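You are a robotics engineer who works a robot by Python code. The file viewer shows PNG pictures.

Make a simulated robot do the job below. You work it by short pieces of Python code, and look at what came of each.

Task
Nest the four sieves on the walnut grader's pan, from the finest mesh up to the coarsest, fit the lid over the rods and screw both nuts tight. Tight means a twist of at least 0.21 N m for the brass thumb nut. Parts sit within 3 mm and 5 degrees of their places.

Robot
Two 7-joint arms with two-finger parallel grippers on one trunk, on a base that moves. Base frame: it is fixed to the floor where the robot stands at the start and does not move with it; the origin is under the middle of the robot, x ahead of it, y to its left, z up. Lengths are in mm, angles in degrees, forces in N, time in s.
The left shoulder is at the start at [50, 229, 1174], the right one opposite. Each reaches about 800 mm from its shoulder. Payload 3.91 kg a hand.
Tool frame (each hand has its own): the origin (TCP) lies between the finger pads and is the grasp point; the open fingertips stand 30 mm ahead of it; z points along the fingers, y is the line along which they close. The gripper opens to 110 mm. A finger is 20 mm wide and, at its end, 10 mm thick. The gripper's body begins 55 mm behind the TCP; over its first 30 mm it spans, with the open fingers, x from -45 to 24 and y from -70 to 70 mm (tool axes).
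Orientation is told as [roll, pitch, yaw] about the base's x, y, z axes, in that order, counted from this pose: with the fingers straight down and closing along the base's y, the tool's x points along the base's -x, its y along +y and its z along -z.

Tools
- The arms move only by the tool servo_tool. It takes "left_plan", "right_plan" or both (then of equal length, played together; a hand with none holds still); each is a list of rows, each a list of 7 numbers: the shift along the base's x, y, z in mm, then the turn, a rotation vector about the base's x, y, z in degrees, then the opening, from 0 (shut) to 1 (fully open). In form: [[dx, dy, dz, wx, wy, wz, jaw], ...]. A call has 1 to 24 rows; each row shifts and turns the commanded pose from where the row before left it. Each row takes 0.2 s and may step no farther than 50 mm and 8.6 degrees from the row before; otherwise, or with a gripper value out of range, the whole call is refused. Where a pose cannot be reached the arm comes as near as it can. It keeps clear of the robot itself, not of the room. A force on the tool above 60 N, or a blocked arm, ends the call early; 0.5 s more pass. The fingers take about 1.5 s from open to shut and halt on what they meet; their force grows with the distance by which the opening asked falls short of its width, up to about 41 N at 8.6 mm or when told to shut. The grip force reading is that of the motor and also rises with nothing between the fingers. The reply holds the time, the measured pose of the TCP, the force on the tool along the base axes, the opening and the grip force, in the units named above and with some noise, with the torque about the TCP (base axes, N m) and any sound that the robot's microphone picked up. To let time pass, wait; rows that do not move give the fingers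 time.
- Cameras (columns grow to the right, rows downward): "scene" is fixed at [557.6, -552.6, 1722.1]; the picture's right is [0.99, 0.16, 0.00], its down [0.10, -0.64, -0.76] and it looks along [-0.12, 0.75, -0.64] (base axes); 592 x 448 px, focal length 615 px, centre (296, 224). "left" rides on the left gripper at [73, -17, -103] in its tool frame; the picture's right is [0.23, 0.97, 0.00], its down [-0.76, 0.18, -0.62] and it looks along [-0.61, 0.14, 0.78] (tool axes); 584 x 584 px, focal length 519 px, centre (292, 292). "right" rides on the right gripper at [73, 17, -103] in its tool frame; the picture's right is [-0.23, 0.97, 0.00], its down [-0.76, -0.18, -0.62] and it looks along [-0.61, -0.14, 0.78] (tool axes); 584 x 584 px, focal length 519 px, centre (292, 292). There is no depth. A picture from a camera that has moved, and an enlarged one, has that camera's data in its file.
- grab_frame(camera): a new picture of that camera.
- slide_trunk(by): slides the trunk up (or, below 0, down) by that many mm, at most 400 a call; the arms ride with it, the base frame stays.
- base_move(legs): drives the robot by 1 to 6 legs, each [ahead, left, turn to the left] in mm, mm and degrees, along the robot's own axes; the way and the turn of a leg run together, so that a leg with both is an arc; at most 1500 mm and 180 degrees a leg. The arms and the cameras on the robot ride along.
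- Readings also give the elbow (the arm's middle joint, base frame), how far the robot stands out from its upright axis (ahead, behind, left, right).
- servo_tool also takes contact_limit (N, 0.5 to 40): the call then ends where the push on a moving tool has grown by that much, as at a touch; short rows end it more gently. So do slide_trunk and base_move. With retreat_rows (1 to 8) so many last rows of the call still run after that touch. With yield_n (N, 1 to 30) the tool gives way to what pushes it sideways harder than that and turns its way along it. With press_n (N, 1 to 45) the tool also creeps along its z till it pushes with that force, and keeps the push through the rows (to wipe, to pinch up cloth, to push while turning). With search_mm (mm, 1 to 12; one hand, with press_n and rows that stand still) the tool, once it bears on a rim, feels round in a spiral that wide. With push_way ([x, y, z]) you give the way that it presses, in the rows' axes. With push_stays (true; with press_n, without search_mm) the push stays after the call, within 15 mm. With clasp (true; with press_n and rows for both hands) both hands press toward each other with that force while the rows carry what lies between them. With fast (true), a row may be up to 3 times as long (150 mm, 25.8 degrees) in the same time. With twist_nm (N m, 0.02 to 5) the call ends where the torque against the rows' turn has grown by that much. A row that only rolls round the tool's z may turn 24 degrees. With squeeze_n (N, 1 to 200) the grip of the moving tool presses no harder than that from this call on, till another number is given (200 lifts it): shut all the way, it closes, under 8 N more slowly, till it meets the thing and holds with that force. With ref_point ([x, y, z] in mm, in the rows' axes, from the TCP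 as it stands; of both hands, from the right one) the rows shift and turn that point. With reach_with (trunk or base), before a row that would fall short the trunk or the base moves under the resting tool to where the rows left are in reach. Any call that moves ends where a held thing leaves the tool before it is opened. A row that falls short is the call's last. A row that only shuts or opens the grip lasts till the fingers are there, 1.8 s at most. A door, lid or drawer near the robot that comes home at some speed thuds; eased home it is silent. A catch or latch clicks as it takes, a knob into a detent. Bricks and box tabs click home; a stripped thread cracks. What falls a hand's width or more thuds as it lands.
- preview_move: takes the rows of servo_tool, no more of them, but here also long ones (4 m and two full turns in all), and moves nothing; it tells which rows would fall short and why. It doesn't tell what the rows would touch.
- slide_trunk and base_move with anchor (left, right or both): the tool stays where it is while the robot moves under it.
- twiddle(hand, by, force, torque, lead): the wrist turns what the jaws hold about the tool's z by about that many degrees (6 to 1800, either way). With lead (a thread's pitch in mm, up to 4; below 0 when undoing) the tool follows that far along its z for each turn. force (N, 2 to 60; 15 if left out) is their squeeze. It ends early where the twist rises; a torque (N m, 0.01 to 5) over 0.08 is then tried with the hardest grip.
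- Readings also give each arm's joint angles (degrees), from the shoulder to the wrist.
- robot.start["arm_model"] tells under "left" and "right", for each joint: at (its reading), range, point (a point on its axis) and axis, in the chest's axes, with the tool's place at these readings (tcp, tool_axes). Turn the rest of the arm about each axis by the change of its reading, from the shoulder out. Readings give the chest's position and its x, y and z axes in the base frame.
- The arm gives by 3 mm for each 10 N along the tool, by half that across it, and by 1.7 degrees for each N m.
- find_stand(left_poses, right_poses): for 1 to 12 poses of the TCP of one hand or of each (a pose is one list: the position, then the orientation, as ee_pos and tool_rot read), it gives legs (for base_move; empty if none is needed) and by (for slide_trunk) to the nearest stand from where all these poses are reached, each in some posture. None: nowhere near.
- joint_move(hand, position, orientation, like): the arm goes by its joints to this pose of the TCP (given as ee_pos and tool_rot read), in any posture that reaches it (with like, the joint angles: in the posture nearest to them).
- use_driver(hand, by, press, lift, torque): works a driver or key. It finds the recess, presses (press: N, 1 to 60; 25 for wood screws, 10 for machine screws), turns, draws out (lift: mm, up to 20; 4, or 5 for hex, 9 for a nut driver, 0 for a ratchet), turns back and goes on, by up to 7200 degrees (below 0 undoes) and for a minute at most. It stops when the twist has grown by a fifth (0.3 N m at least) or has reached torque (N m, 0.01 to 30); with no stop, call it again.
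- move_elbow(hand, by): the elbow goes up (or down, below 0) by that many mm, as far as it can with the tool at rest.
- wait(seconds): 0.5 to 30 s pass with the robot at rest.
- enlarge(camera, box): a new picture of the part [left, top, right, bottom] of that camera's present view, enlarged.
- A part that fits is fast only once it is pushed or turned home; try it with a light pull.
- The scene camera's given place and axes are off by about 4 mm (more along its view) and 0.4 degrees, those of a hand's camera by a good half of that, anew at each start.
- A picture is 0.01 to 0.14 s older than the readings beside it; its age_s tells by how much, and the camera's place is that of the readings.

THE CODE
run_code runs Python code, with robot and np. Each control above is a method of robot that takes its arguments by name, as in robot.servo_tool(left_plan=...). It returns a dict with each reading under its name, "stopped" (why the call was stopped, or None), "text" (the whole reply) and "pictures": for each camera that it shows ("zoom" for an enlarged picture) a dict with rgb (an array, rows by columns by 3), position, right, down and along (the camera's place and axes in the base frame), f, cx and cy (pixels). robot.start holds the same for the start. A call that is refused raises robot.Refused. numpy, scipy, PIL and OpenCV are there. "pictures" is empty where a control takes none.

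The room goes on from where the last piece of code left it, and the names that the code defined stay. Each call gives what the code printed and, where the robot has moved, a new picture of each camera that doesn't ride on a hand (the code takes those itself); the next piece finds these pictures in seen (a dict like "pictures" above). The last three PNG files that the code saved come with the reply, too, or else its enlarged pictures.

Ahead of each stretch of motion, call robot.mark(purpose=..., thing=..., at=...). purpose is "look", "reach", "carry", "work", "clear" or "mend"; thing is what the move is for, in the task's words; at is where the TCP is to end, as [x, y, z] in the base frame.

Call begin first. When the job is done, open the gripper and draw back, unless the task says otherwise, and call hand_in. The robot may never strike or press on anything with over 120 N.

Request:
begin()

```text
The code runs in /workdir/runs/start0.
clock: 0.0
left_ee_pos: [277.8, 366.9, 1090.8]
left_tool_rot: [0.0, 0.0, 0.2]
left_ft_force: [0.2, 0.1, 0.6]
left_ft_torque: [-0.02, 0.01, -0.01]
left_grip_width: 110.1
left_gripper_force: 0.1
left_joint angles: [27.7, 109.8, -13.0, 131.6, 113.6, -89.9, 34.6]
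left_elbow: [17.7, 523.0, 1272.8]
right_ee_pos: [306.9, -294.8, 1135.3]
right_tool_rot: [0.0, 0.0, -0.1]
right_ft_force: [0.2, -0.4, 0.6]
right_ft_torque: [0.0, 0.0, 0.01]
right_grip_width: 110.3
right_gripper_force: 0.1
right_joint angles: [-1.6, 123.6, 20.7, 127.8, -52.6, 82.7, -137.9]
right_elbow: [73.5, -482.8, 1351.5]
trunk travel left (down, up): [-394.0, 109.0]
robot x, y, heading: [2.3, -0.3, -0.2]
stands out: [354.0, 295.0, 594.0, 558.0]
chest position: [0.3, 0.4, 1173.4]
chest axes: [[1.0, 0.0, 0.0], [0.0, 1.0, 0.0], [0.0, 0.0, 1.0]]
at 0 s; pictures: scene
```

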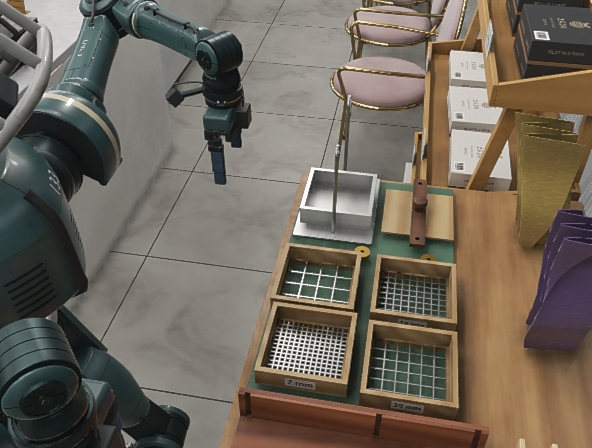

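```python
from PIL import Image
import json
print(robot.start.keys())
print({k:v for k,v in robot.start.items() if k not in('pictures','text')})
def save(p,name):
    Image.fromarray(np.asarray(p['rgb']).astype('uint8')).save(name)
r=robot.enlarge(camera='scene',box=[280,80,480,280]); z1=r['pictures']['zoom']; save(z1,'z1.png')
print({k:v for k,v in z1.items() if k!='rgb'}, z1['rgb'].shape)
r=robot.enlarge(camera='scene',box=[240,225,480,435]); z2=r['pictures']['zoom']; save(z2,'z2.png')
print({k:v for k,v in z2.items() if k!='rgb'}, z2['rgb'].shape)
```

```text
dict_keys(['stopped', 'text', 'clock', 'left_ee_pos', 'left_tool_rot', 'left_ft_force', 'left_ft_torque', 'left_grip_width', 'left_gripper_force', 'left_joint angles', 'left_elbow', 'right_ee_pos', 'right_tool_rot', 'right_ft_force', 'right_ft_torque', 'right_grip_width', 'right_gripper_force', 'right_joint angles', 'right_elbow', 'trunk travel left (down, up)', 'robot x, y, heading', 'stands out', 'chest position', 'chest axes', 'pictures', 'arm_model'])
{'stopped': None, 'clock': 0.0, 'left_ee_pos': [277.8, 366.9, 1090.8], 'left_tool_rot': [0.0, 0.0, 0.2], 'left_ft_force': [0.2, 0.1, 0.6], 'left_ft_torque': [-0.02, 0.01, -0.01], 'left_grip_width': 110.1, 'left_gripper_force': 0.1, 'left_joint angles': [27.7, 109.8, -13.0, 131.6, 113.6, -89.9, 34.6], 'left_elbow': [17.7, 523.0, 1272.8], 'right_ee_pos': [306.9, -294.8, 1135.3], 'right_tool_rot': [0.0, 0.0, -0.1], 'right_ft_force': [0.2, -0.4, 0.6], 'right_ft_torque': [0.0, 0.0, 0.01], 'right_grip_width': 110.3, 'right_gripper_force': 0.1, 'right_joint angles': [-1.6, 123.6, 20.7, 127.8, -52.6, 82.7, -137.9], 'right_elbow': [73.5, -482.8, 1351.5], 'trunk travel left (down, up)': [-394.0, 109.0], 'robot x, y, heading': [2.3, -0.3, -0.2], 'stands out': [354.0, 295.0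, 594.0, 558.0], 'chest position': [0.3, 0.4, 1173.4], 'chest axes': [[1.0, 0.0, 0.0], [0.0, 1.0, 0.0], [0.0, 0.0, 1.0]], 'arm_model': {'left': {'at': [27.7, 109.81, -12.99, 131.6, 113.59, -89.94, 34.64], 'range': [[-66.0, 170.0], [-23.0, 147.0], [-147.0, 147.0], [2.0, 144.0], [-164.0, 164.0], [-115.0, 115.0], [-172.0, 172.0]], 'point': [[50.0, 164.6, 0.0], [50.0, 229.0, 0.0], [35.3, 316.5, 27.9], [20.4, 522.2, 98.3], [109.8, 482.8, 106.3], [277.8, 367.0, 106.2], [277.8, 367.0, 51.2]], 'axis': [[0.0, -1.0, 0.0], [0.8854, 0.0, 0.4649], [0.1576, -0.9408, -0.3001], [0.2271, 0.3303, -0.9162], [-0.8233, 0.5676, 0.0005], [-0.5676, -0.8233, -0.0007], [-0.0009, -0.0003, 1.0]], 'slides': [False, False, False, False, False, False, False], 'tcp': [277.9, 367.0, -83.8], 'tool_axes': [[-1.0, -0.001, -0.0009], [-0.001, 1.0, 0.0003], [0.0009, 0.0003, -1.0]]}, 'right': {'at': [-1.55, 123.64, 20.67, 127.82, -52.63, 82.67, -137.89], 'range': [[-66.0, 170.0], [-23.0, 147.0], [-147.0, 147.0], [2.0, 144.0], [-164.0, 164.0], [-115.0, 115.0], [-172.0, 172.0]], 'point': [[50.0, -164.6, 0.0], [50.0, -229.0, 0.0], [51.4, -306.4, 51.5], [73.5, -483.2, 177.0], [156.0, -430.1, 176.8], [306.1, -294.5, 150.8], [306.1, -294.4, 95.8]], 'axis': [[0.0, -1.0, 0.0], [-0.9996, 0.0, 0.0271], [0.015, -0.8326, 0.5537], [-0.3318, 0.5183, 0.7883], [0.7359, 0.665, -0.1275], [-0.6704, 0.742, 0.0], [0.0001, 0.0001, -1.0]], 'slides': [False, False, False, False, False, False, False], 'tcp': [306.1, -294.4, -39.2], 'tool_axes': [[-1.0, 0.0001, -0.0001], [0.0001, 1.0, 0.0001], [0.0001, 0.0001, -1.0]]}}}
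{'position': array([ 557.6, -552.6, 1722.1]), 'right': array([0.9869, 0.1613, 0.    ]), 'down': array([ 0.1039, -0.6359, -0.7647]), 'along': array([-0.1234,  0.7547, -0.6444]), 'f': 1378.6, 'cx': 107.8, 'cy': 322.6, 'age_s': 0.079} (448, 592, 3)
{'position': array([ 557.6, -552.6, 1722.1]), 'right': array([0.9869, 0.1613, 0.    ]), 'down': array([ 0.1039, -0.6359, -0.7647]), 'along': array([-0.1234,  0.7547, -0.6444]), 'f': 1312.9, 'cx': 159.5, 'cy': -2.1, 'age_s': 0.079} (448, 592, 3)
at 0 s; pictures: z1.png, z2.png
```

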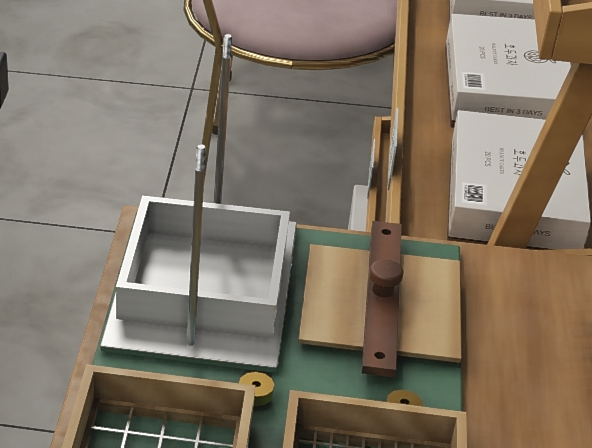

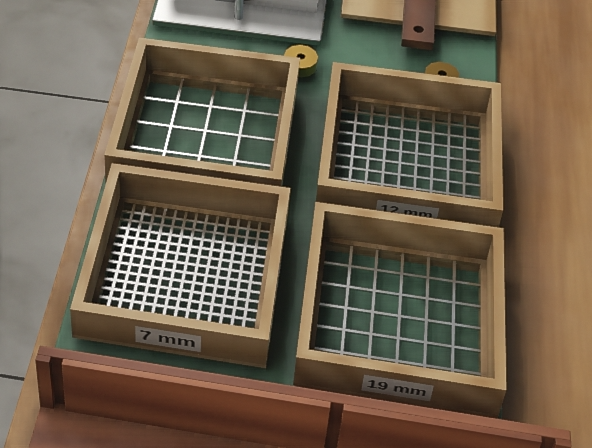

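```python
L0=robot.grab_frame(camera='left')['pictures']['left']; save(L0,'L0.png')
R0=robot.grab_frame(camera='right')['pictures']['right']; save(R0,'R0.png')
S0=robot.grab_frame(camera='scene')['pictures']['scene']
for p in (L0,R0,S0): print({k:v for k,v in p.items() if k!='rgb'})
```

```text
{'position': array([ 203.6,  351. , 1194.4]), 'right': array([-0.228 ,  0.9737,  0.0011]), 'down': array([0.7609, 0.1774, 0.6242]), 'along': array([ 0.6075,  0.1431, -0.7813]), 'f': 518.8, 'cx': 292.0, 'cy': 292.0, 'age_s': 0.049}
{'position': array([ 232.4, -278.4, 1237.6]), 'right': array([ 2.280e-01,  9.736e-01, -5.000e-04]), 'down': array([ 0.7615, -0.178 ,  0.6233]), 'along': array([ 0.6068, -0.1425, -0.782 ]), 'f': 518.8, 'cx': 292.0, 'cy': 292.0, 'age_s': 0.031}
{'position': array([ 557.6, -552.6, 1722.1]), 'right': array([0.9869, 0.1613, 0.    ]), 'down': array([ 0.1039, -0.6359, -0.7647]), 'along': array([-0.1234,  0.7547, -0.6444]), 'f': 615.4, 'cx': 296.0, 'cy': 224.0, 'age_s': 0.079}
at 0 s; pictures: L0.png, R0.png
```

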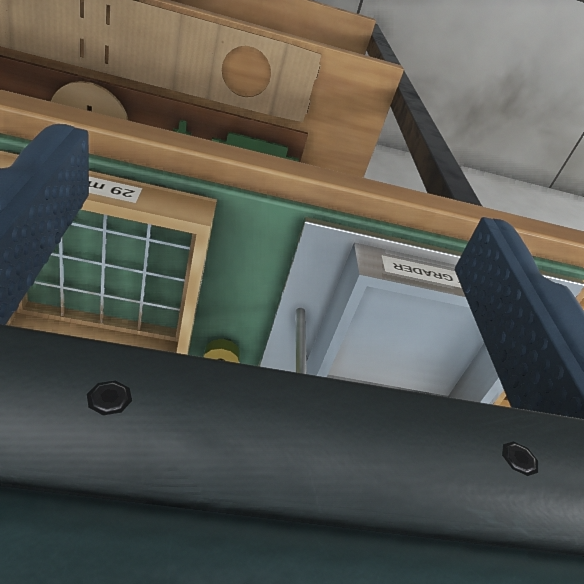

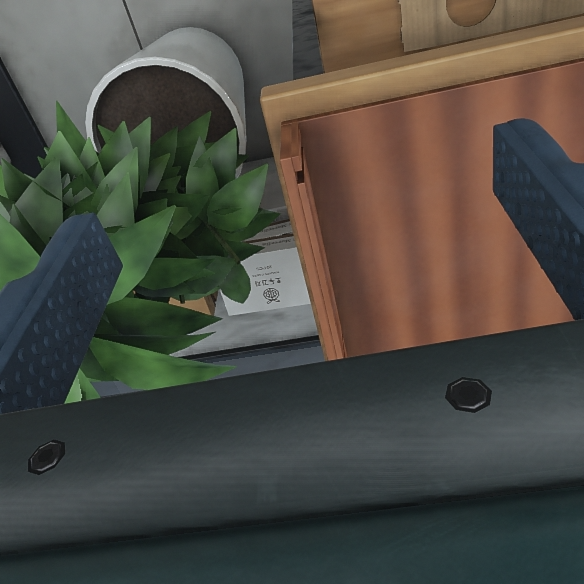

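```python
def ray(p,u,v):
    d=np.array(p['along'])+np.array(p['right'])*(u-p['cx'])/p['f']+np.array(p['down'])*(v-p['cy'])/p['f']
    return np.array(p['position'],float), d/np.linalg.norm(d)
def onz(p,u,v,z):
    o,d=ray(p,u,v); return o+d*(z-o[2])/d[2]
def tri(*obs):
    A=np.zeros((3,3));b=np.zeros(3);rs=[]
    for p,u,v in obs:
        o,d=ray(p,u,v);M=np.eye(3)-np.outer(d,d);A+=M;b+=M@o;rs.append((o,M))
    X=np.linalg.solve(A,b)
    return X,[round(float(np.linalg.norm(M@(X-o))),1) for o,M in rs]
def proj(p,X):
    d=np.array(X,float)-np.array(p['position']);z=d@np.array(p['along'])
    return np.stack([p['cx']+p['f']*(d@np.array(p['right']))/z,p['cy']+p['f']*(d@np.array(p['down']))/z],-1)
np.set_printoptions(precision=1,suppress=True)
def zoom(cam,box,name=None):
    p=robot.enlarge(camera=cam,box=box)['pictures']['zoom']
    if name: save(p,name)
    return p
print(tri((L0,305,223),(z1,102,348)))
print(tri((L0,359,274),(z1,117,286)))
print(tri((L0,213,226),(z2,139,39)))
za=zoom('scene',[285,160,395,260],'za.png')
zb=zoom('scene',[370,170,470,270],'zb.png')
zc=zoom('left',[180,190,400,410],'zc.png')
```

```text
(array([393.7, 406.4, 869.5]), [2.0, 2.0])
(array([400.8, 445.9, 912.1]), [3.3, 3.3])
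(array([390.2, 342.7, 903.1]), [2.0, 2.0])
at 0 s; pictures: za.png, zb.png, zc.png
```

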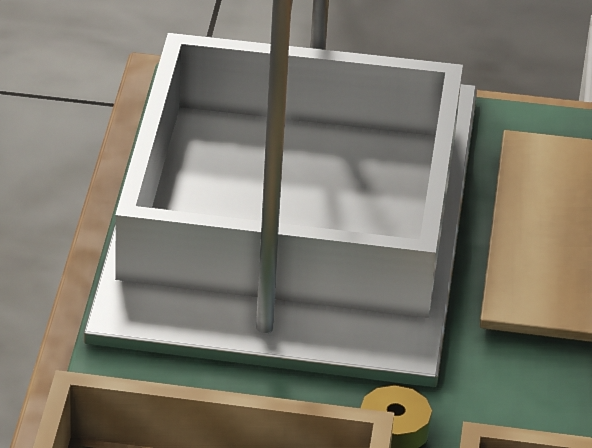

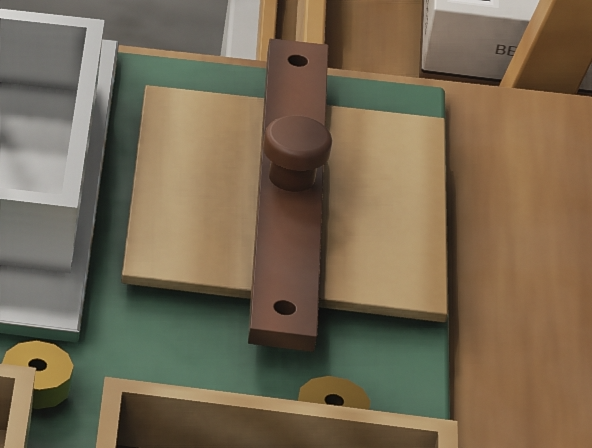

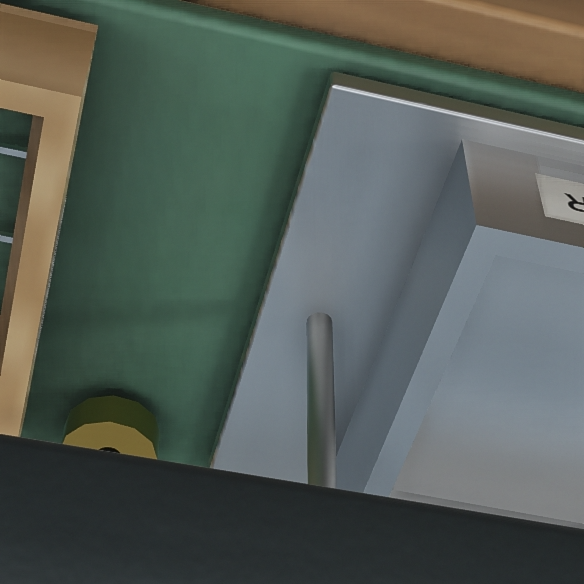

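```python
print('base top',tri((zc,333,85),(za,85,332)))
print('base bot',tri((zc,334,73),(za,85,343)))
print('pan top',tri((zc,476,224),(za,116,214)))
print('pan bot',tri((zc,463,141),(za,116,279)))
print('s29 top',tri((zc,81,96),(za,55,371)))
print('rod foot',tri((zc,319,319),(za,265,328)))
print('nut top',tri((zc,110,454),(za,396,409)))
zd=zoom('scene',[265,230,375,320],'zd.png')
ze=zoom('scene',[360,240,470,335],'ze.png')
zf=zoom('scene',[245,295,365,405],'zf.png')
```

```text
base top (array([392.1, 406.5, 872. ]), [2.7, 2.7])
base bot (array([392.1, 406.9, 865. ]), [2.5, 2.5])
pan top (array([400.5, 445.8, 912.3]), [2.9, 2.9])
pan bot (array([400.8, 446.1, 872.7]), [2.6, 2.6])
s29 top (array([389.8, 341.4, 905.1]), [2.4, 2.4])
rod foot (array([475.1, 423.1, 871.2]), [3.0, 3.0])
nut top (array([540.6, 368.1, 879.4]), [2.8, 2.8])
at 0 s; pictures: zd.png, ze.png, zf.png
```

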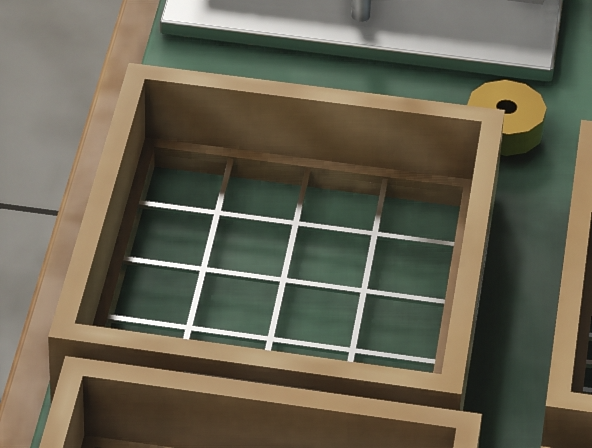

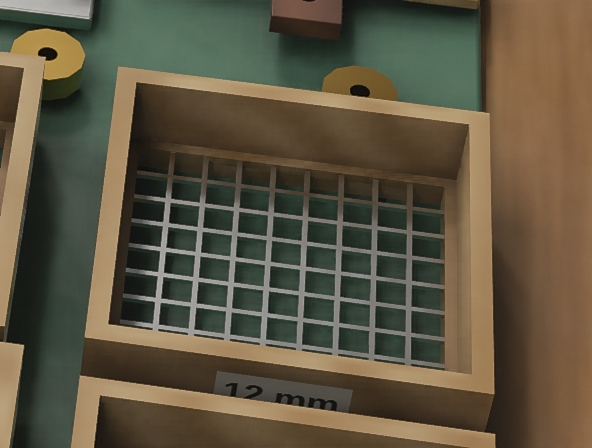

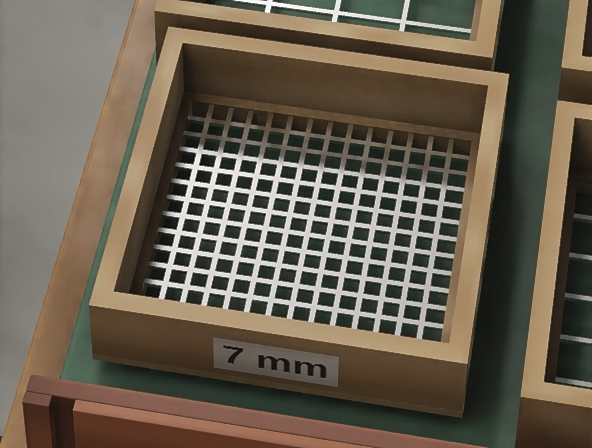

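```python
zg=zoom('scene',[350,310,470,425],'zg.png')
zh=zoom('scene',[305,88,385,168],'zh.png')
zi=zoom('left',[0,150,230,380],'zi.png')
```

```text
at 0 s; pictures: zg.png, zh.png, zi.png
```

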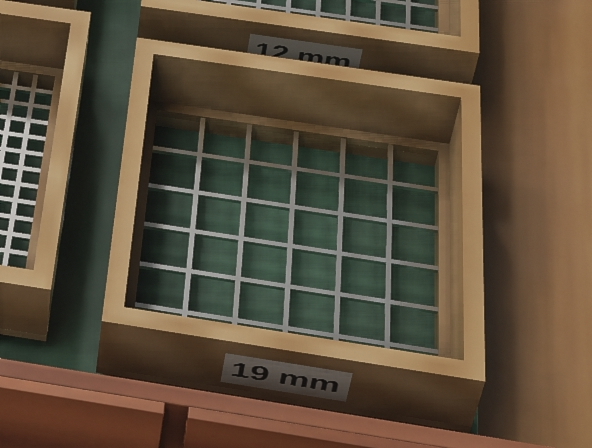

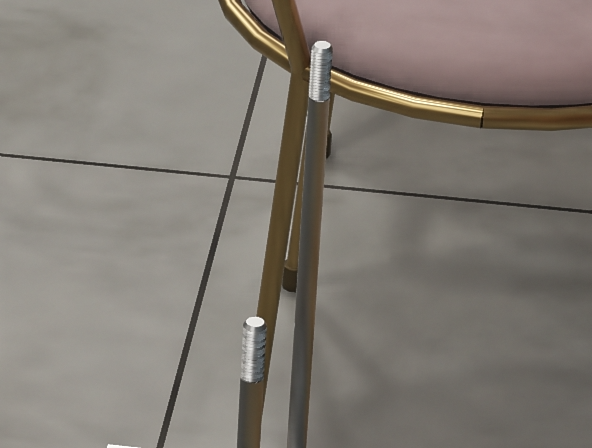

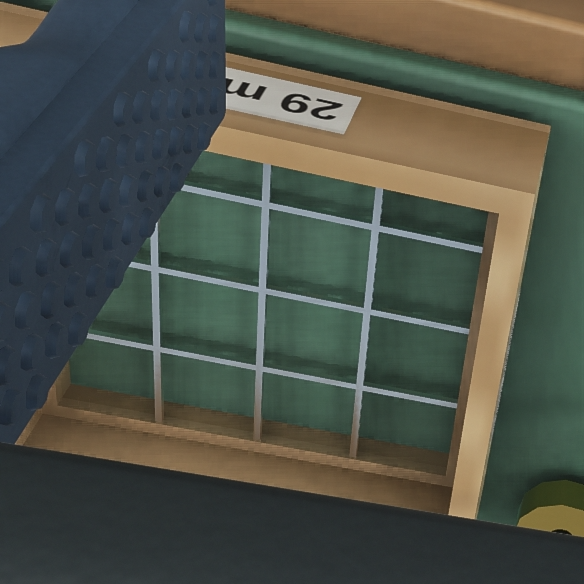

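```python
def quad(p,pts,z,name=''):
    P=np.array([onz(p,u,v,z) for u,v in pts])
    c=P.mean(0); s=[np.linalg.norm(P[(i+1)%4]-P[i]) for i in range(4)]
    a=[(np.degrees(np.arctan2(*(P[(i+1)%4]-P[i])[[1,0]]))+45)%90-45 for i in range(4)]
    print(name,'c',c,'sides',np.array(s),'ang',np.array(a)); return P
for z in (905,911):
    quad(zd,[(129,63),(504,110),(463,393),(48,336)],z,'29')
    quad(zd,[(146,80),(482,122),(442,374),(76,323)],z,'29in')
    quad(ze,[(119,67),(490,113),(494,394),(84,337)],z,'12')
    quad(ze,[(136,83),(470,124),(472,374),(109,324)],z,'12in')
    quad(zf,[(169,27),(509,73),(468,363),(90,305)],z,'7')
    quad(zf,[(184,43),(488,85),(449,344),(114,292)],z,'7in')
    quad(zg,[(137,38),(480,85),(485,381),(102,321)],z,'19')
    quad(zg,[(153,55),(462,98),(464,360),(125,307)],z,'19in')
    quad(za,[(167,33),(462,65),(436,252),(116,214)],z,'pan')
    quad(za,[(181,45),(445,73),(420,238),(136,206)],z,'panin')
quad(zb,[(146,86),(445,118),(448,314),(123,275)],878,'lid')
print(onz(zb,297,60,890),onz(zb,284,307,890))
for z in (1080,1090,1100,1110):
    print(z,onz(zh,255,321,z),onz(zh,322,45,z))
print(tri((zi,534,193),(zd,129,63)),tri((zi,498,212),(zd,146,80)))
print(tri((zi,375,228),(zd,218,213)),tri((zi,265,205),(zd,204,270)),tri((zi,368,311),(zd,296,223)),tri((zi,360,387),(zd,375,233)),tri((zi,157,349),(zd,360,348)))
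```

```text
29 c [465.3 267.4 905. ] sides [150.1 150.5 151.  150.8] ang [-1.3 -0.9 -1.2 -1.3]
29in c [465.6 267.1 905. ] sides [133.8 134.4 134.  134. ] ang [-1.2 -1.2 -1.4 -1.2]
12 c [645.6 262.9 905. ] sides [150.2 151.  150.3 150.6] ang [-1.2 -1.4 -1.4 -1.5]
12in c [645.7 262.9 905. ] sides [134.5 134.7 133.8 134.1] ang [-1.1 -1.4 -1.3 -1.1]
7 c [470.3 108.2 905. ] sides [150.  150.9 150.  150.6] ang [-1.  -1.1 -1.1 -1.1]
7in c [470.3 107.8 905. ] sides [133.4 135.1 133.8 134.7] ang [-1.2 -1.1 -1.3 -1.3]
19 c [641.8  93.1 905. ] sides [150.2 151.1 149.9 150.5] ang [-1.1 -1.3 -1.3 -1.2]
19in c [642.   92.8 905. ] sides [134.5 134.1 133.5 133.7] ang [-1.2 -1.4 -1.3 -1. ]
pan c [477.8 532.6 905. ] sides [152.1 152.2 151.9 152.1] ang [-1.5 -1.  -1.5 -1. ]
panin c [478.  532.3 905. ] sides [135.4 134.7 135.3 135.1] ang [-1.2 -1.2 -1.  -1.2]
29 c [466.  261.4 911. ] sides [149.  149.4 149.9 149.7] ang [-1.3 -0.9 -1.2 -1.3]
29in c [466.2 261.  911. ] sides [132.8 133.4 133.  133. ] ang [-1.2 -1.2 -1.4 -1.2]
12 c [645.  256.9 911. ] sides [149.1 149.9 149.2 149.5] ang [-1.2 -1.4 -1.4 -1.5]
12in c [645.1 256.9 911. ] sides [133.6 133.7 132.8 133.1] ang [-1.1 -1.4 -1.3 -1.1]
7 c [470.9 103.3 911. ] sides [148.9 149.8 148.9 149.5] ang [-1.  -1.1 -1.1 -1.1]
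7in c [470.9 103.  911. ] sides [132.4 134.1 132.8 133.8] ang [-1.2 -1.1 -1.3 -1.3]
19 c [641.2  88.3 911. ] sides [149.1 150.  148.8 149.4] ang [-1.1 -1.3 -1.3 -1.2]
19in c [641.3  88.1 911. ] sides [133.5 133.1 132.6 132.7] ang [-1.2 -1.4 -1.3 -1. ]
pan c [478.3 524.7 911. ] sides [151.  151.1 150.8 151. ] ang [-1.5 -1.  -1.5 -1. ]
panin c [478.6 524.4 911. ] sides [134.4 133.7 134.3 134.1] ang [-1.2 -1.2 -1.  -1.2]
lid c [653.  514.5 878. ] sides [149.5 150.6 149.4 149.8] ang [-1.  -1.3 -1.3 -1.2]
[654.2 609.1 890. ] [650.  416.4 890. ]
1080 [ 475.6  442.2 1080. ] [ 479.6  639.2 1080. ]
1090 [ 476.8  426.7 1090. ] [ 480.8  620.7 1090. ]
1100 [ 478.1  411.2 1100. ] [ 482.   602.1 1100. ]
1110 [ 479.4  395.7 1110. ] [ 483.2  583.6 1110. ]
(array([390. , 341.4, 905.2]), [2.8, 2.8]) (array([398.2, 333.1, 904.6]), [2.8, 2.8])
(array([433.1, 296.6, 872.1]), [2.6, 2.6]) (array([432.5, 265.3, 871.9]), [2.5, 2.5]) (array([464.2, 296.3, 871.8]), [2.6, 2.6]) (array([495.4, 295.5, 871.9]), [2.7, 2.7]) (array([495.7, 233.4, 871.7]), [3.9, 3.9])
at 0 s; pictures: none, as the robot has not moved
```

```python
def vert(p,top,bot,ztop):
    X=onz(p,*top,ztop); o,d=ray(p,*bot)
    t=((X-o)[:2]@d[:2])/(d[:2]@d[:2]); return (o+t*d)
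print('sieve bottom',vert(zf,(90,305),(93,360),907),vert(zf,(468,363),(463,417),907))
print('pan bottom',vert(za,(116,214),(116,279),915),vert(za,(436,252),(430,315),915))
print('nut2',onz(zb,334,400,880),onz(ze,360,91,880),'nut1',onz(za,396,409,880))
print('table edge',onz(S0,306,172,857),onz(S0,221,447,857))
for z in (0,100,200,300): print(z,onz(S0,190,425,z),onz(S0,183,412,z))
poses=[[399,108,890,0,0,-90],[574,263,890,0,0,-90],[571,93,890,0,0,-90],[394,267,890,0,0,-90],[407,524,935,0,0,-90],[407,524,1150,0,0,-90],[652,513,920,0,0,-90],[478,522,1180,0,0,-90],[672,368,890,0,0,-90],[480,619,1130,0,0,-90]]
print(robot.find_stand(left_poses=poses))
poses2=[p[:5]+[90] for p in poses]
print(robot.find_stand(left_poses=poses2))
zj=zoom('scene',[0,250,260,448],'zj.png')
zk=zoom('scene',[380,0,592,200],'zk.png')
```

```text
sieve bottom [393.9  32.8 870.8] [543.8  29.9 871.3]
pan bottom [402.6 446.2 875.2] [552.7 442.2 876.7]
nut2 [673.8 368.7 880. ] [674.  368.7 880. ] nut1 [542.2 370.9 880. ]
table edge [384.3 657.6 857. ] [364.2 -78.9 857. ]
0 [ 57.9 447.4   0. ] [ 22.4 488.5   0. ]
100 [ 86.9 389.3 100. ] [ 53.5 428.1 100. ]
200 [115.9 331.2 200. ] [ 84.6 367.6 200. ]
300 [145.  273.2 300. ] [115.6 307.2 300. ]
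{'stopped': None, 'text': 'legs: [[0.0, 150.0, 0.0], [0.0, 0.0, -30.0]]\nby: 0.0', 'legs': [[0.0, 150.0, 0.0], [0.0, 0.0, -30.0]], 'by': 0.0, 'pictures': {}}
{'stopped': None, 'text': 'legs: [[0.0, 150.0, 0.0], [0.0, 0.0, -30.0]]\nby: 0.0', 'legs': [[0.0, 150.0, 0.0], [0.0, 0.0, -30.0]], 'by': 0.0, 'pictures': {}}
at 0 s; pictures: scene, zj.png, zk.png
```

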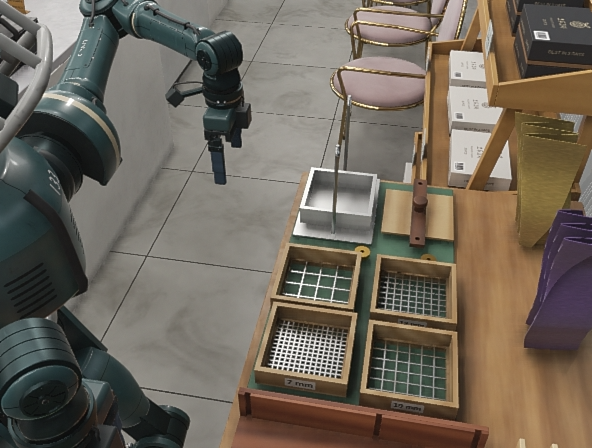

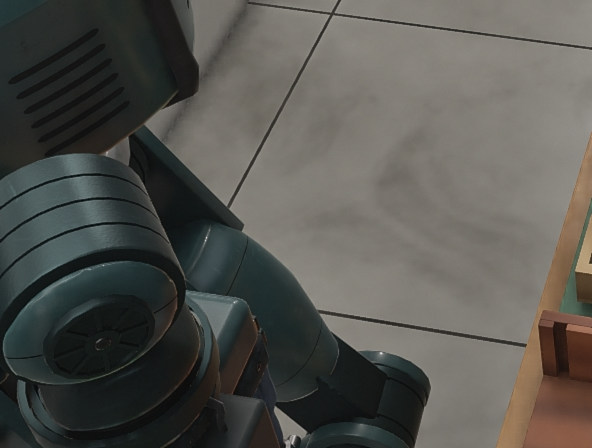

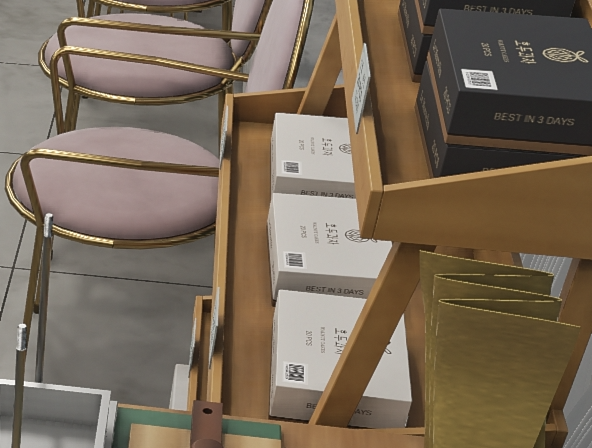

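```python
from scipy.spatial.transform import Rotation as Rot
import cv2
print('counter',onz(S0,190,70,0),onz(S0,100,270,0))
state={'r':robot.start,'jaw':1.0}
def show(r):
    print('t',r['clock'],'stop',r['stopped'],'pos',r['left_ee_pos'],'rot',r['left_tool_rot'],'F',r['left_ft_force'],'T',r['left_ft_torque'],'w',r['left_grip_width'],'gf',r['left_gripper_force'],'q',r['left_joint angles'],'elb',r['left_elbow'])
    ex=[l for l in r['text'].split('\n') if not l.startswith(('left_','right_','clock','trunk','robot x','stands','chest'))]
    if ex: print(ex)
def Rb(rpy): return Rot.from_euler('xyz',rpy,degrees=True)
def path_rows(start,pts,rot0=None,rot1=None,jaw0=None,jaw1=None,vmax=38,rad=35,nmin=3,rspan=(0,1),wmax=8.0):
    P=[np.array(start,float)]+[np.array(p,float) for p in pts]
    C=[P[0]]
    for i in range(1,len(P)-1):
        a,b,c=P[i-1],P[i],P[i+1]; la=np.linalg.norm(b-a); lc=np.linalg.norm(c-b)
        r=min(rad,la*0.5,lc*0.5); p0=b+(a-b)/la*r; p1=b+(c-b)/lc*r
        for t in np.linspace(0,1,12): C.append((1-t)**2*p0+2*t*(1-t)*b+t*t*p1)
    C.append(P[-1]); C=np.array(C)
    s=np.r_[0,np.cumsum(np.linalg.norm(np.diff(C,axis=0),axis=1))]+np.arange(len(C))*1e-9; L=s[-1]
    rv=np.zeros(3) if rot1 is None else (Rb(rot1)*Rb(rot0).inv()).as_rotvec(degrees=True)
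    n=nmin
    while True:
        k=np.arange(n)+0.5; w=np.minimum(1,np.minimum(k,n-k)/2.2); u=np.r_[0,np.cumsum(w)]/w.sum()
        ur=np.clip((u-rspan[0])/(rspan[1]-rspan[0]),0,1)
        if np.diff(u).max()*L<=vmax and np.diff(ur).max()*np.linalg.norm(rv)<=wmax: break
        n+=1
    Q=np.stack([np.interp(u*L,s,C[:,j]) for j in range(3)],1)
    if jaw1 is None: jaw1=jaw0
    return [[*map(float,Q[i+1]-Q[i]),*map(float,rv*(ur[i+1]-ur[i])),float(jaw0+(jaw1-jaw0)*ur[i+1])] for i in range(n)]
def plan(pts,rot=None,jaw=None,**k):
    r=state['r']; return path_rows(r['left_ee_pos'],pts,r['left_tool_rot'],rot,state['jaw'],jaw,**k)
def run(rows,**k):
    for i in range(0,len(rows),24):
        r=robot.servo_tool(left_plan=rows[i:i+24],**k); state['r']=r; state['jaw']=rows[i:i+24][-1][6]
        if r['stopped']: break
    show(r); return r
HP=[]
def hand(name=None):
    p=robot.grab_frame(camera='left')['pictures']['left']; p['tcp']=np.array(state['r']['left_ee_pos']); p['rot']=np.array(state['r']['left_tool_rot']); HP.append(p)
    if name: save(p,name)
    return p
# sharp stills of the start for later measuring
ZS={k:zoom('scene',b) for k,b in dict(pan=[288,160,388,250],rod1=[305,135,375,240],lid=[372,172,468,252],nuts=[345,232,445,272]).items()}
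ZL={k:zoom('left',b) for k,b in dict(pan=[255,200,505,450],s29=[10,160,250,400]).items()}
rows=plan([[399,108,1040]],rot=[0,0,-91.2],jaw=0.36)
print(len(rows),robot.preview_move(left_plan=rows)['text'])
robot.mark(purpose='reach',thing='7 mm sieve',at=[399,108,912])
run(rows)
H1=hand('H1.png')
```

```text
counter [-656.5 2815.5    0. ] [-497.8 1057.2    0. ]
14 every row is in reach
t 3.3 stop None pos [398.6, 108.0, 1040.2] rot [0.2, 0.0, -91.1] F [-0.5, 0.1, 0.1] T [-0.01, -0.01, 0.0] w 40.7 gf 0.0 q [-62.6, 146.7, 68.7, 112.5, 109.1, -76.8, -18.5] elb [293.9, 383.3, 1292.9]
["left joints allow a turn about the tool's z of: [150.0, -190.0]"]
at 3 s; pictures: scene, H1.png
```

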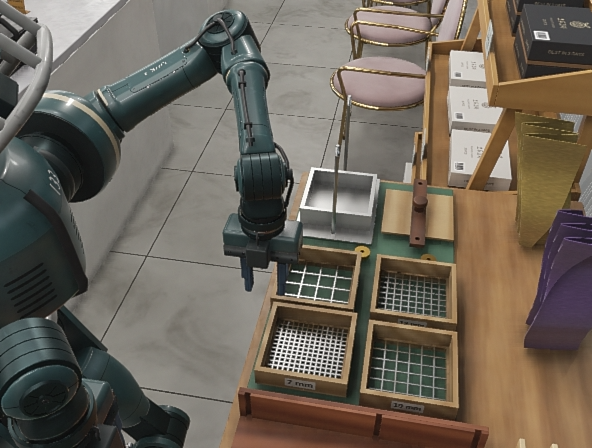

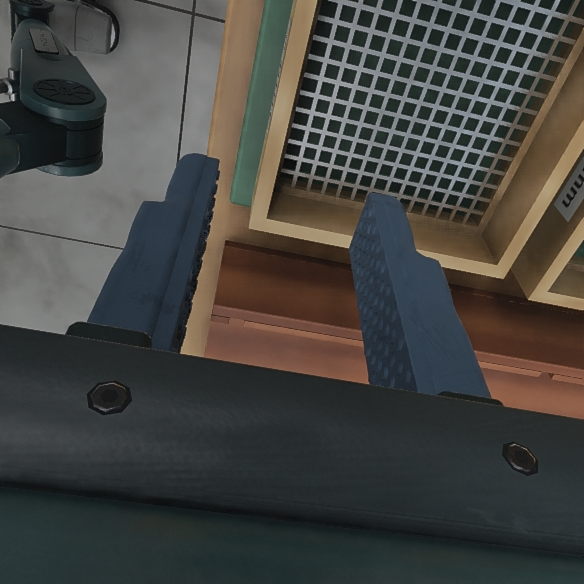

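```python
print({k:v for k,v in H1.items() if k!='rgb'})
print(state['r']['stands out'],state['r']['chest position'])
h1a=zoom('left',[230,0,584,354],'h1a.png')
h1b=zoom('left',[0,0,260,260],'h1b.png')
s1=zoom('scene',[215,210,315,305],'s1.png')
for z in (0,100,200,300): print(z,onz(H1,105,130,z),onz(H1,118,35,z))
```

```text
{'position': array([ 382.2,  183.6, 1144.5]), 'right': array([1. , 0.2, 0. ]), 'down': array([ 0.2, -0.8,  0.6]), 'along': array([ 0.1, -0.6, -0.8]), 'f': 518.8, 'cx': 292.0, 'cy': 292.0, 'age_s': 0.049, 'tcp': array([ 398.6,  108. , 1040.2]), 'rot': array([  0.2,   0. , -91.1])}
[455.0, 295.0, 450.0, 558.0] [0.3, 0.3, 1173.6]
0 [  66.4 -337.8    0. ] [  95.  -131.1    0. ]
100 [  94.  -292.3  100. ] [ 120.1 -103.6  100. ]
200 [ 121.6 -246.7  200. ] [145.2 -76.1 200. ]
300 [ 149.2 -201.2  300. ] [170.3 -48.6 300. ]
at 3 s; pictures: h1a.png, h1b.png, s1.png
```

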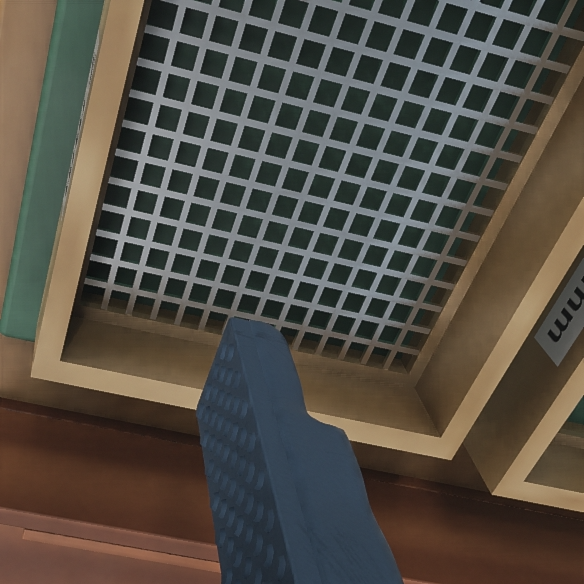

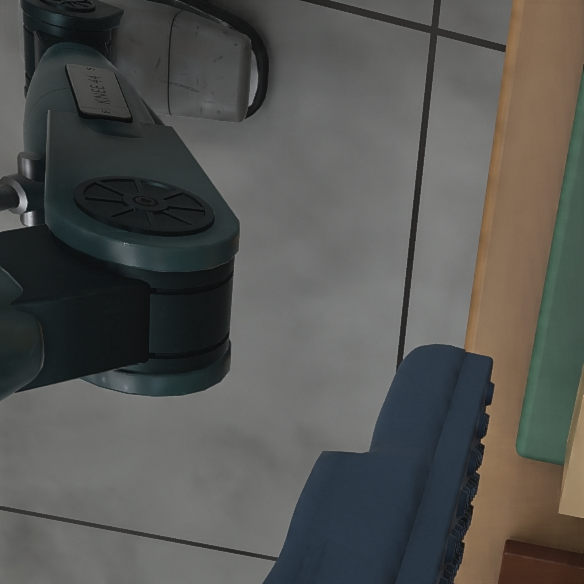

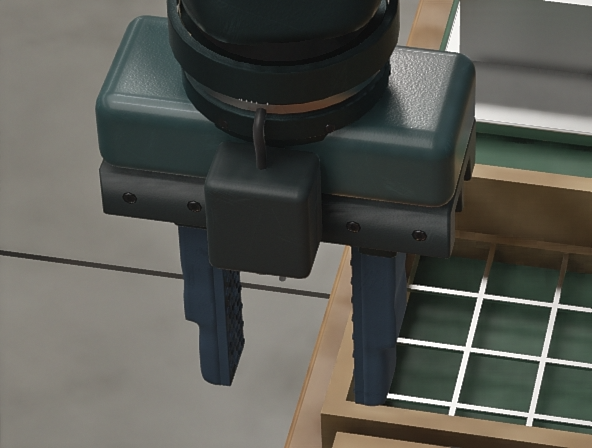

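```python
from scipy.optimize import least_squares
PAR=dict(zs=(906,50),zp=(914,50),hs=(36,5),hp=(40,5),W=(75,2),Wi=(67,2),
 s7x=(470,50),s7y=(107,50),s7a=(-1.2,5),s12x=(645,50),s12y=(261,50),s12a=(-1.2,5),s19x=(642,50),s19y=(92,50),s19a=(-1.2,5),s29x=(465,50),s29y=(266,50),s29a=(-1.2,5),panx=(478,50),pany=(522,50),pana=(-1.2,5))
for i in range(3):
    PAR['ht%d'%i]=(0,2.0);PAR['hr%d'%i]=(0,0.25);PAR['st%d'%i]=(0,4 if i<2 else 7);PAR['sr%d'%i]=(0,0.4)
OBS=[];POSES=set()
def obs(p,pose,fn,uv,sig=1.2):
    if pose!='S' and pose not in POSES:
        POSES.add(pose)
        for i in range(3): PAR['%s_t%d'%(pose,i)]=(0,0.3);PAR['%s_r%d'%(pose,i)]=(0,0.08)
    OBS.append((p,pose,fn,np.array(uv,float),sig))
def cam(p,pose,v):
    A=np.array([p['right'],p['down'],p['along']]).T; k='s' if pose=='S' else 'h'
    t=np.array([v[k+'t%d'%i]+v.get('%s_t%d'%(pose,i),0) for i in range(3)]); r=np.array([v[k+'r%d'%i]+v.get('%s_r%d'%(pose,i),0) for i in range(3)])
    B=A@Rot.from_rotvec(r,degrees=True).as_matrix()
    q=dict(p); q.update(position=np.array(p['position'])+A@t,right=B[:,0],down=B[:,1],along=B[:,2]); return q
def loc(v,o,x,y,z):
    a=np.radians(v[o+'a']); return np.array([v[o+'x']+x*np.cos(a)-y*np.sin(a),v[o+'y']+x*np.sin(a)+y*np.cos(a),z])
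def cor(o,sx,sy,inner=False,bottom=False):
    def f(v):
        w=v['Wi'] if inner else v['W']; z=(v['zp']-bottom*v['hp']) if o=='pan' else (v['zs']-bottom*v['hs'])
        return loc(v,o,sx*w,sy*w,z)
    return f
def free(name,X0):
    for i in range(3): PAR.setdefault(name+str(i),(X0[i],100))
    return lambda v: np.array([v[name+str(i)] for i in range(3)])
def solve(pr=True):
    global V,SD
    ks=list(PAR); x0=np.array([PAR[k][0] for k in ks],float); sg=np.array([PAR[k][1] for k in ks],float)
    def res(x):
        v=dict(zip(ks,x)); cs={}; out=[]
        for p,pose,fn,uv,s in OBS:
            if id(p) not in cs: cs[id(p)]=cam(p,pose,v)
            out.append((proj(cs[id(p)],fn(v))-uv)/s)
        return np.r_[np.concatenate(out),(x-x0)/sg]
    xi=np.array([globals().get('V',{}).get(k,PAR[k][0]) for k in ks],float)
    so=least_squares(res,xi,method='lm'); V=dict(zip(ks,so.x)); SD=dict(zip(ks,np.sqrt(np.diag(np.linalg.inv(so.jac.T@so.jac)))))
    e=so.fun[:2*len(OBS)].reshape(-1,2); print('rms',np.sqrt((e**2).mean()).round(2),'bad',[(i,e[i].round(1).tolist()) for i in range(len(e)) if np.abs(e[i]).max()>2.2])
    if pr: print(', '.join('%s=%.2f±%.2f'%(k,V[k],SD[k]) for k in ks if '_' not in k))
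SG=[(-1,1),(1,1),(1,-1),(-1,-1)]
for p,o,a,b in [(zd,'s29',[(129,63),(504,110),(463,393),(48,336)],[(146,80),(482,122),(442,374),(76,323)]),(ze,'s12',[(119,67),(490,113),(494,394),(84,337)],[(136,83),(470,124),(472,374),(109,324)]),(zf,'s7',[(169,27),(509,73),(468,363),(90,305)],[(184,43),(488,85),(449,344),(114,292)]),(zg,'s19',[(137,38),(480,85),(485,381),(102,321)],[(153,55),(462,98),(464,360),(125,307)]),(za,'pan',[(167,33),(462,65),(436,252),(116,214)],[(181,45),(445,73),(420,238),(136,206)])]:
    for s,u,w in zip(SG,a,b): obs(p,'S',cor(o,*s),u); obs(p,'S',cor(o,*s,inner=True),w)
obs(za,'S',cor('pan',-1,-1,bottom=True),(116,279)); obs(zf,'S',cor('s7',-1,-1,bottom=True),(93,360),2); obs(zf,'S',cor('s7',1,-1,bottom=True),(463,417),2)
obs(zc,'P0',cor('pan',-1,-1),(476,224),1.5); obs(zc,'P0',cor('pan',-1,-1,bottom=True),(463,141),1.5)
obs(zi,'P0',cor('s29',-1,1),(534,193),1.5); obs(zi,'P0',cor('s29',-1,1,True),(498,212),1.5)
for n,X,a,b in [('bt_',(392,406,872),(zc,(333,85)),(za,(85,332))),('rodf',(475,423,872),(zc,(319,319)),(za,(265,328))),('m1_',(433,296,872),(zi,(375,228)),(zd,(218,213))),('m2_',(433,265,872),(zi,(265,205)),(zd,(204,270))),('m3_',(495,296,872),(zi,(360,387)),(zd,(375,233))),('nutA',(541,368,880),(zc,(110,454)),(za,(396,409)))]:
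    f=free(n,X); s=3 if n in('rodf','nutA') else 1.5; obs(a[0],'P0',f,a[1],s); obs(b[0],'S',f,b[1],1.5)
for f,uv in [(cor('s7',-1,-1),(31,377)),(cor('s7',-1,-1,True),(61,360)),(cor('s7',1,-1),(452,459)),(cor('s7',1,-1,True),(441,437)),(cor('s19',-1,-1),(492,494)),(cor('s19',-1,-1,True),(522,481))]: obs(h1a,'P1',f,uv)
solve()
print(loc(V,'s7',-71,0,V['zs']))
```

```text
rms 0.37 bad []
zs=904.49±2.60, zp=911.82±2.72, hs=36.10±1.01, hp=38.97±0.66, W=74.98±0.45, Wi=66.86±0.40, s7x=468.27±1.47, s7y=105.93±1.11, s7a=-1.12±0.21, s12x=643.10±2.52, s12y=260.35±1.51, s12a=-1.23±0.22, s19x=639.61±2.43, s19y=91.16±1.59, s19a=-1.14±0.22, s29x=463.28±1.53, s29y=264.42±1.02, s29a=-1.12±0.21, panx=476.23±2.01, pany=518.46±2.10, pana=-1.03±0.23, ht0=0.60±1.35, hr0=-0.04±0.19, st0=-1.32±2.75, sr0=-0.16±0.09, ht1=1.28±1.47, hr1=-0.03±0.20, st1=-1.01±2.19, sr1=-0.06±0.15, ht2=1.16±1.62, hr2=-0.15±0.17, st2=1.48±5.87, sr2=-0.03±0.14, rodf0=474.30±1.93, rodf1=422.29±1.90, rodf2=871.22±3.03, nutA0=539.69±2.16, nutA1=367.65±1.79, nutA2=879.42±2.98
[397.3 107.3 904.5]
at 3 s; pictures: none, as the robot has not moved
```

```python
T0=np.diag([-1.,1,-1])
def toolR(rot): return Rb(rot).as_matrix()@T0
def tool2base(H,X): return H['tcp']+toolR(H['rot'])@np.array(X,float)
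L0['tcp']=np.array(robot.start['left_ee_pos']);L0['rot']=np.array(robot.start['left_tool_rot'])
np.set_printoptions(precision=2,suppress=True)
for H in (L0,H1):
    R=toolR(H['rot']); print(R.T@(H['position']-H['tcp']),(R.T@H['right']).round(4).tolist(),(R.T@H['down']).round(4).tolist(),(R.T@H['along']).round(4).tolist())
def draw(p,q,polys,name,col=(255,0,0)):
    im=np.ascontiguousarray(np.asarray(p['rgb']).astype('uint8')).copy()
    for P in polys:
        uv=proj(q,np.array(P))-0.5
        if len(P)==1: cv2.circle(im,tuple((uv[0]*16).astype(int)),40,col,1,cv2.LINE_AA,4)
        else: cv2.polylines(im,[(uv*16).astype(np.int32)],False,col,1,cv2.LINE_AA,4)
    Image.fromarray(im).save(name)
def bright(p,g=0.6):
    q=dict(p); q['rgb']=255*(np.asarray(p['rgb'])/255.)**g; return q
f1=zoom('left',[320,170,450,300]); f2=zoom('left',[130,130,260,260])
w=40.7/2
polys=[[tool2base(H1,X) for X in [(10,s*w,-20),(10,s*w,30),(-10,s*w,30),(-10,s*w,-20)]] for s in(1,-1)]+[[tool2base(H1,X) for X in [(10,s*w,30),(10,s*(w+10),30),(10,s*(w+10),10)]] for s in(1,-1)]
draw(bright(f1),f1,polys,'f1.png');draw(bright(f2),f2,polys,'f2.png');draw(bright(s1),cam(s1,'S',V),polys,'f3.png')
```

```text
[  74.26  -15.64 -103.6 ] [0.2246, 0.9745, -0.0011] [-0.7615, 0.1747, -0.6242] [-0.608, 0.141, 0.7813]
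[  75.27  -17.48 -104.36] [0.2241, 0.9746, -0.0016] [-0.7619, 0.1741, -0.6239] [-0.6078, 0.1411, 0.7815]
at 3 s; pictures: f1.png, f2.png, f3.png
```

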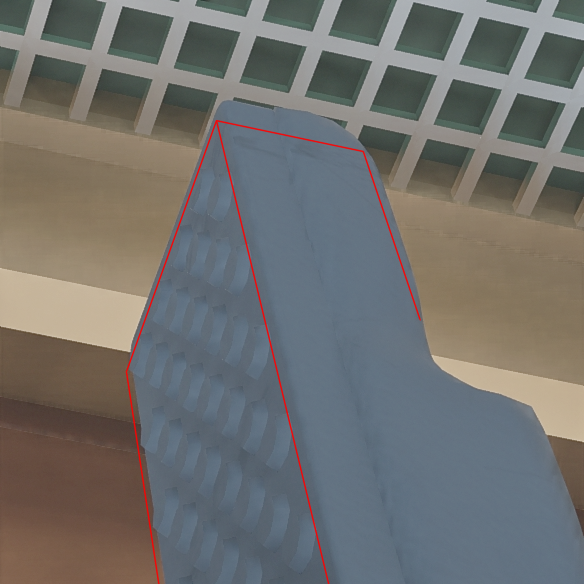

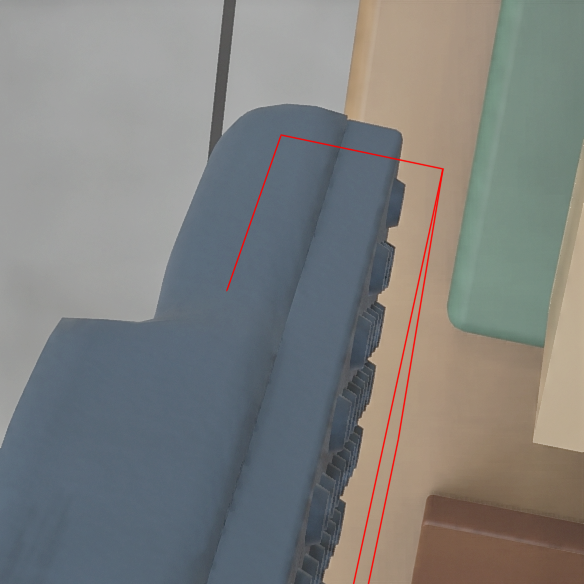

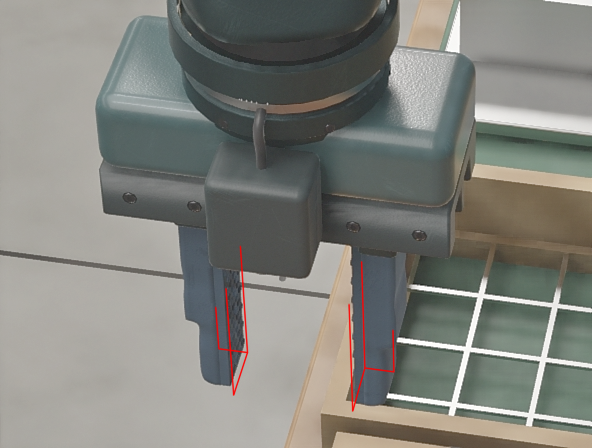

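```python
for i in range(3):
    r=robot.grab_frame(camera='left'); print([k for k in r if k not in('text',)], r['pictures']['left']['position'],np.round(r['pictures']['left']['right'],4).tolist())
CT=np.array([73.03,-17.1,-103.0])
_r=np.array([0.228,0.9737,0]);_r/=np.linalg.norm(_r);_a=np.array([-0.6072,0.1422,0.7817]);_a/=np.linalg.norm(_a);CA=np.array([_r,np.cross(_a,_r),_a]).T
def tcpc(p):
    A=np.array([p['right'],p['down'],p['along']]).T; R=A@CA.T
    return p['position']-R@CT,R
def tcpr(p):
    t,R=tcpc(p); return t,Rot.from_matrix(R@T0).as_euler('xyz',degrees=True)
print(tcpr(L0),tcpr(H1))
def t2b(p,X):
    t,R=tcpc(p); return t+R@np.array(X,float)
def fpolys(p,w): return [[t2b(p,X) for X in [(10,s*w,-20),(10,s*w,30),(-10,s*w,30),(-10,s*w,-20)]] for s in(1,-1)]+[[t2b(p,X) for X in [(10,s*w,30),(10,s*(w+10),30),(10,s*(w+10),10)]] for s in(1,-1)]
draw(bright(f1),f1,fpolys(H1,20.35+0.8),'f1.png');draw(bright(f2),f2,fpolys(H1,20.35+0.8),'f2.png');draw(bright(L0),L0,fpolys(L0,55+0.8),'f3.png')
```

```text
['stopped', 'taken', 'pictures'] [ 382.2  183.6 1144.5] [0.9787, 0.2053, 0.005]
['stopped', 'taken', 'pictures'] [ 382.2  183.6 1144.5] [0.9787, 0.2053, 0.005]
['stopped', 'taken', 'pictures'] [ 382.2  183.6 1144.5] [0.9787, 0.2053, 0.005]
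(array([ 276.67,  368.22, 1091.45]), array([ 0.07, -0.02, -0.  ])) (array([ 398.13,  110.19, 1041.59]), array([  0.29,   0.  , -91.33]))
at 3 s; pictures: f1.png, f2.png, f3.png
```

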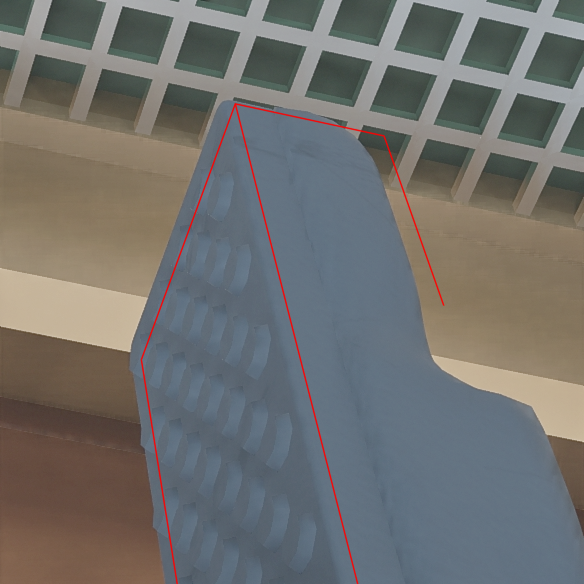

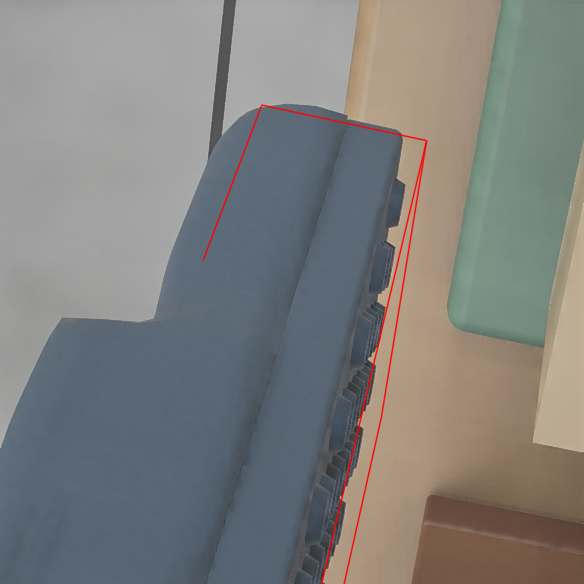

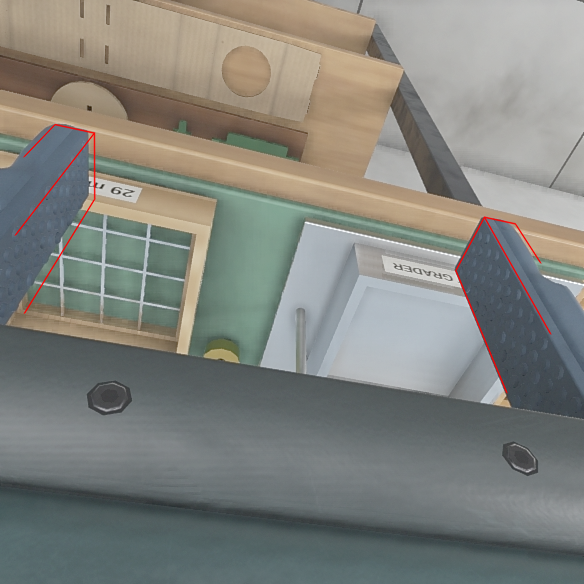

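```python
for p,pose,H,X,uv,s in [(f1,'F',H1,(10,21.15,30),(222,99),6),(f1,'F',H1,(-10,21.15,30),(130,357),6),(f2,'F',H1,(10,-21.15,30),(404,131),6),(L0,'F',L0,(10,-55.8,30),(89,131),2),(L0,'F',L0,(10,55.8,30),(482,218),2)]:
    Xb=t2b(H,X); obs(p,pose,(lambda v,Xb=Xb:Xb),uv,s)
for i in range(3): PAR['F_t%d'%i]=(0,0.01);PAR['F_r%d'%i]=(0,0.001)
PAR['W']=(75,0.2);PAR['Wi']=(67,0.2)
solve()
def cur():
    p=robot.grab_frame(camera='left')['pictures']['left']; return tcpr(p)
def plan(pts,rot=None,jaw=None,**k):
    t,r=cur(); return path_rows(t,pts,r,rot,state['jaw'],jaw,**k)
g=loc(V,'s7',-71,0,V['zs']+7); print(g)
rows=plan([g],rot=[0,0,-90+V['s7a']],vmax=30)
print(len(rows),robot.preview_move(left_plan=rows)['text'])
run(rows); print(cur())
H2=hand('H2.png'); s2=zoom('scene',[230,280,370,410],'s2.png')
```

```text
rms 0.37 bad []
zs=903.04±1.14, zp=910.32±1.38, hs=36.18±0.99, hp=39.00±0.62, W=75.04±0.14, Wi=66.93±0.13, s7x=468.55±0.63, s7y=106.51±0.73, s7a=-1.01±0.17, s12x=643.29±0.95, s12y=261.39±1.07, s12a=-1.12±0.18, s19x=640.10±0.87, s19y=92.04±1.06, s19a=-1.03±0.18, s29x=463.27±0.72, s29y=265.07±0.73, s29a=-1.00±0.17, panx=475.78±1.18, pany=519.43±0.98, pana=-0.92±0.20, ht0=1.24±0.53, hr0=-0.09±0.18, st0=-0.01±2.28, sr0=-0.17±0.08, ht1=-0.14±0.52, hr1=-0.03±0.18, st1=-0.61±1.85, sr1=-0.13±0.13, ht2=1.46±0.72, hr2=-0.23±0.13, st2=1.76±2.13, sr2=-0.11±0.12, rodf0=474.06±1.19, rodf1=423.07±1.32, rodf2=869.81±1.70, nutA0=539.60±1.17, nutA1=368.40±1.36, nutA2=878.13±1.63
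[397.56 107.76 910.04]
7 left hand would fall short: row 3, 4, 5, 6 (row 3: joint 1, 2 at its end (1 is at the shoulder); short by 19.0 mm and 0.0 degrees; another posture of the arm reaches the last pose; with reach_with the robot looks for a place from which the rows are in reach)
t 4.2 stop None pos [398.2, 109.7, 1006.8] rot [0.2, 0.1, -91.1] F [-0.7, 0.6, 0.3] T [0.04, -0.04, -0.01] w 40.7 gf 0.1 q [-66.5, 146.9, 66.9, 113.4, 104.5, -73.9, -16.9] elb [302.1, 380.1, 1274.9]
['left hand out of reach, approached as far as the arm can: row 3 (row 3: joint 1, 2 at its end (1 is at the shoulder); short by 18.0 mm and 0.0 degrees)', "left joints allow a turn about the tool's z of: [150.0, -190.0]"]
(array([ 397.81,  111.49, 1005.87]), array([  0.2 ,   0.15, -91.22]))
at 4 s; pictures: scene, H2.png, s2.png
```

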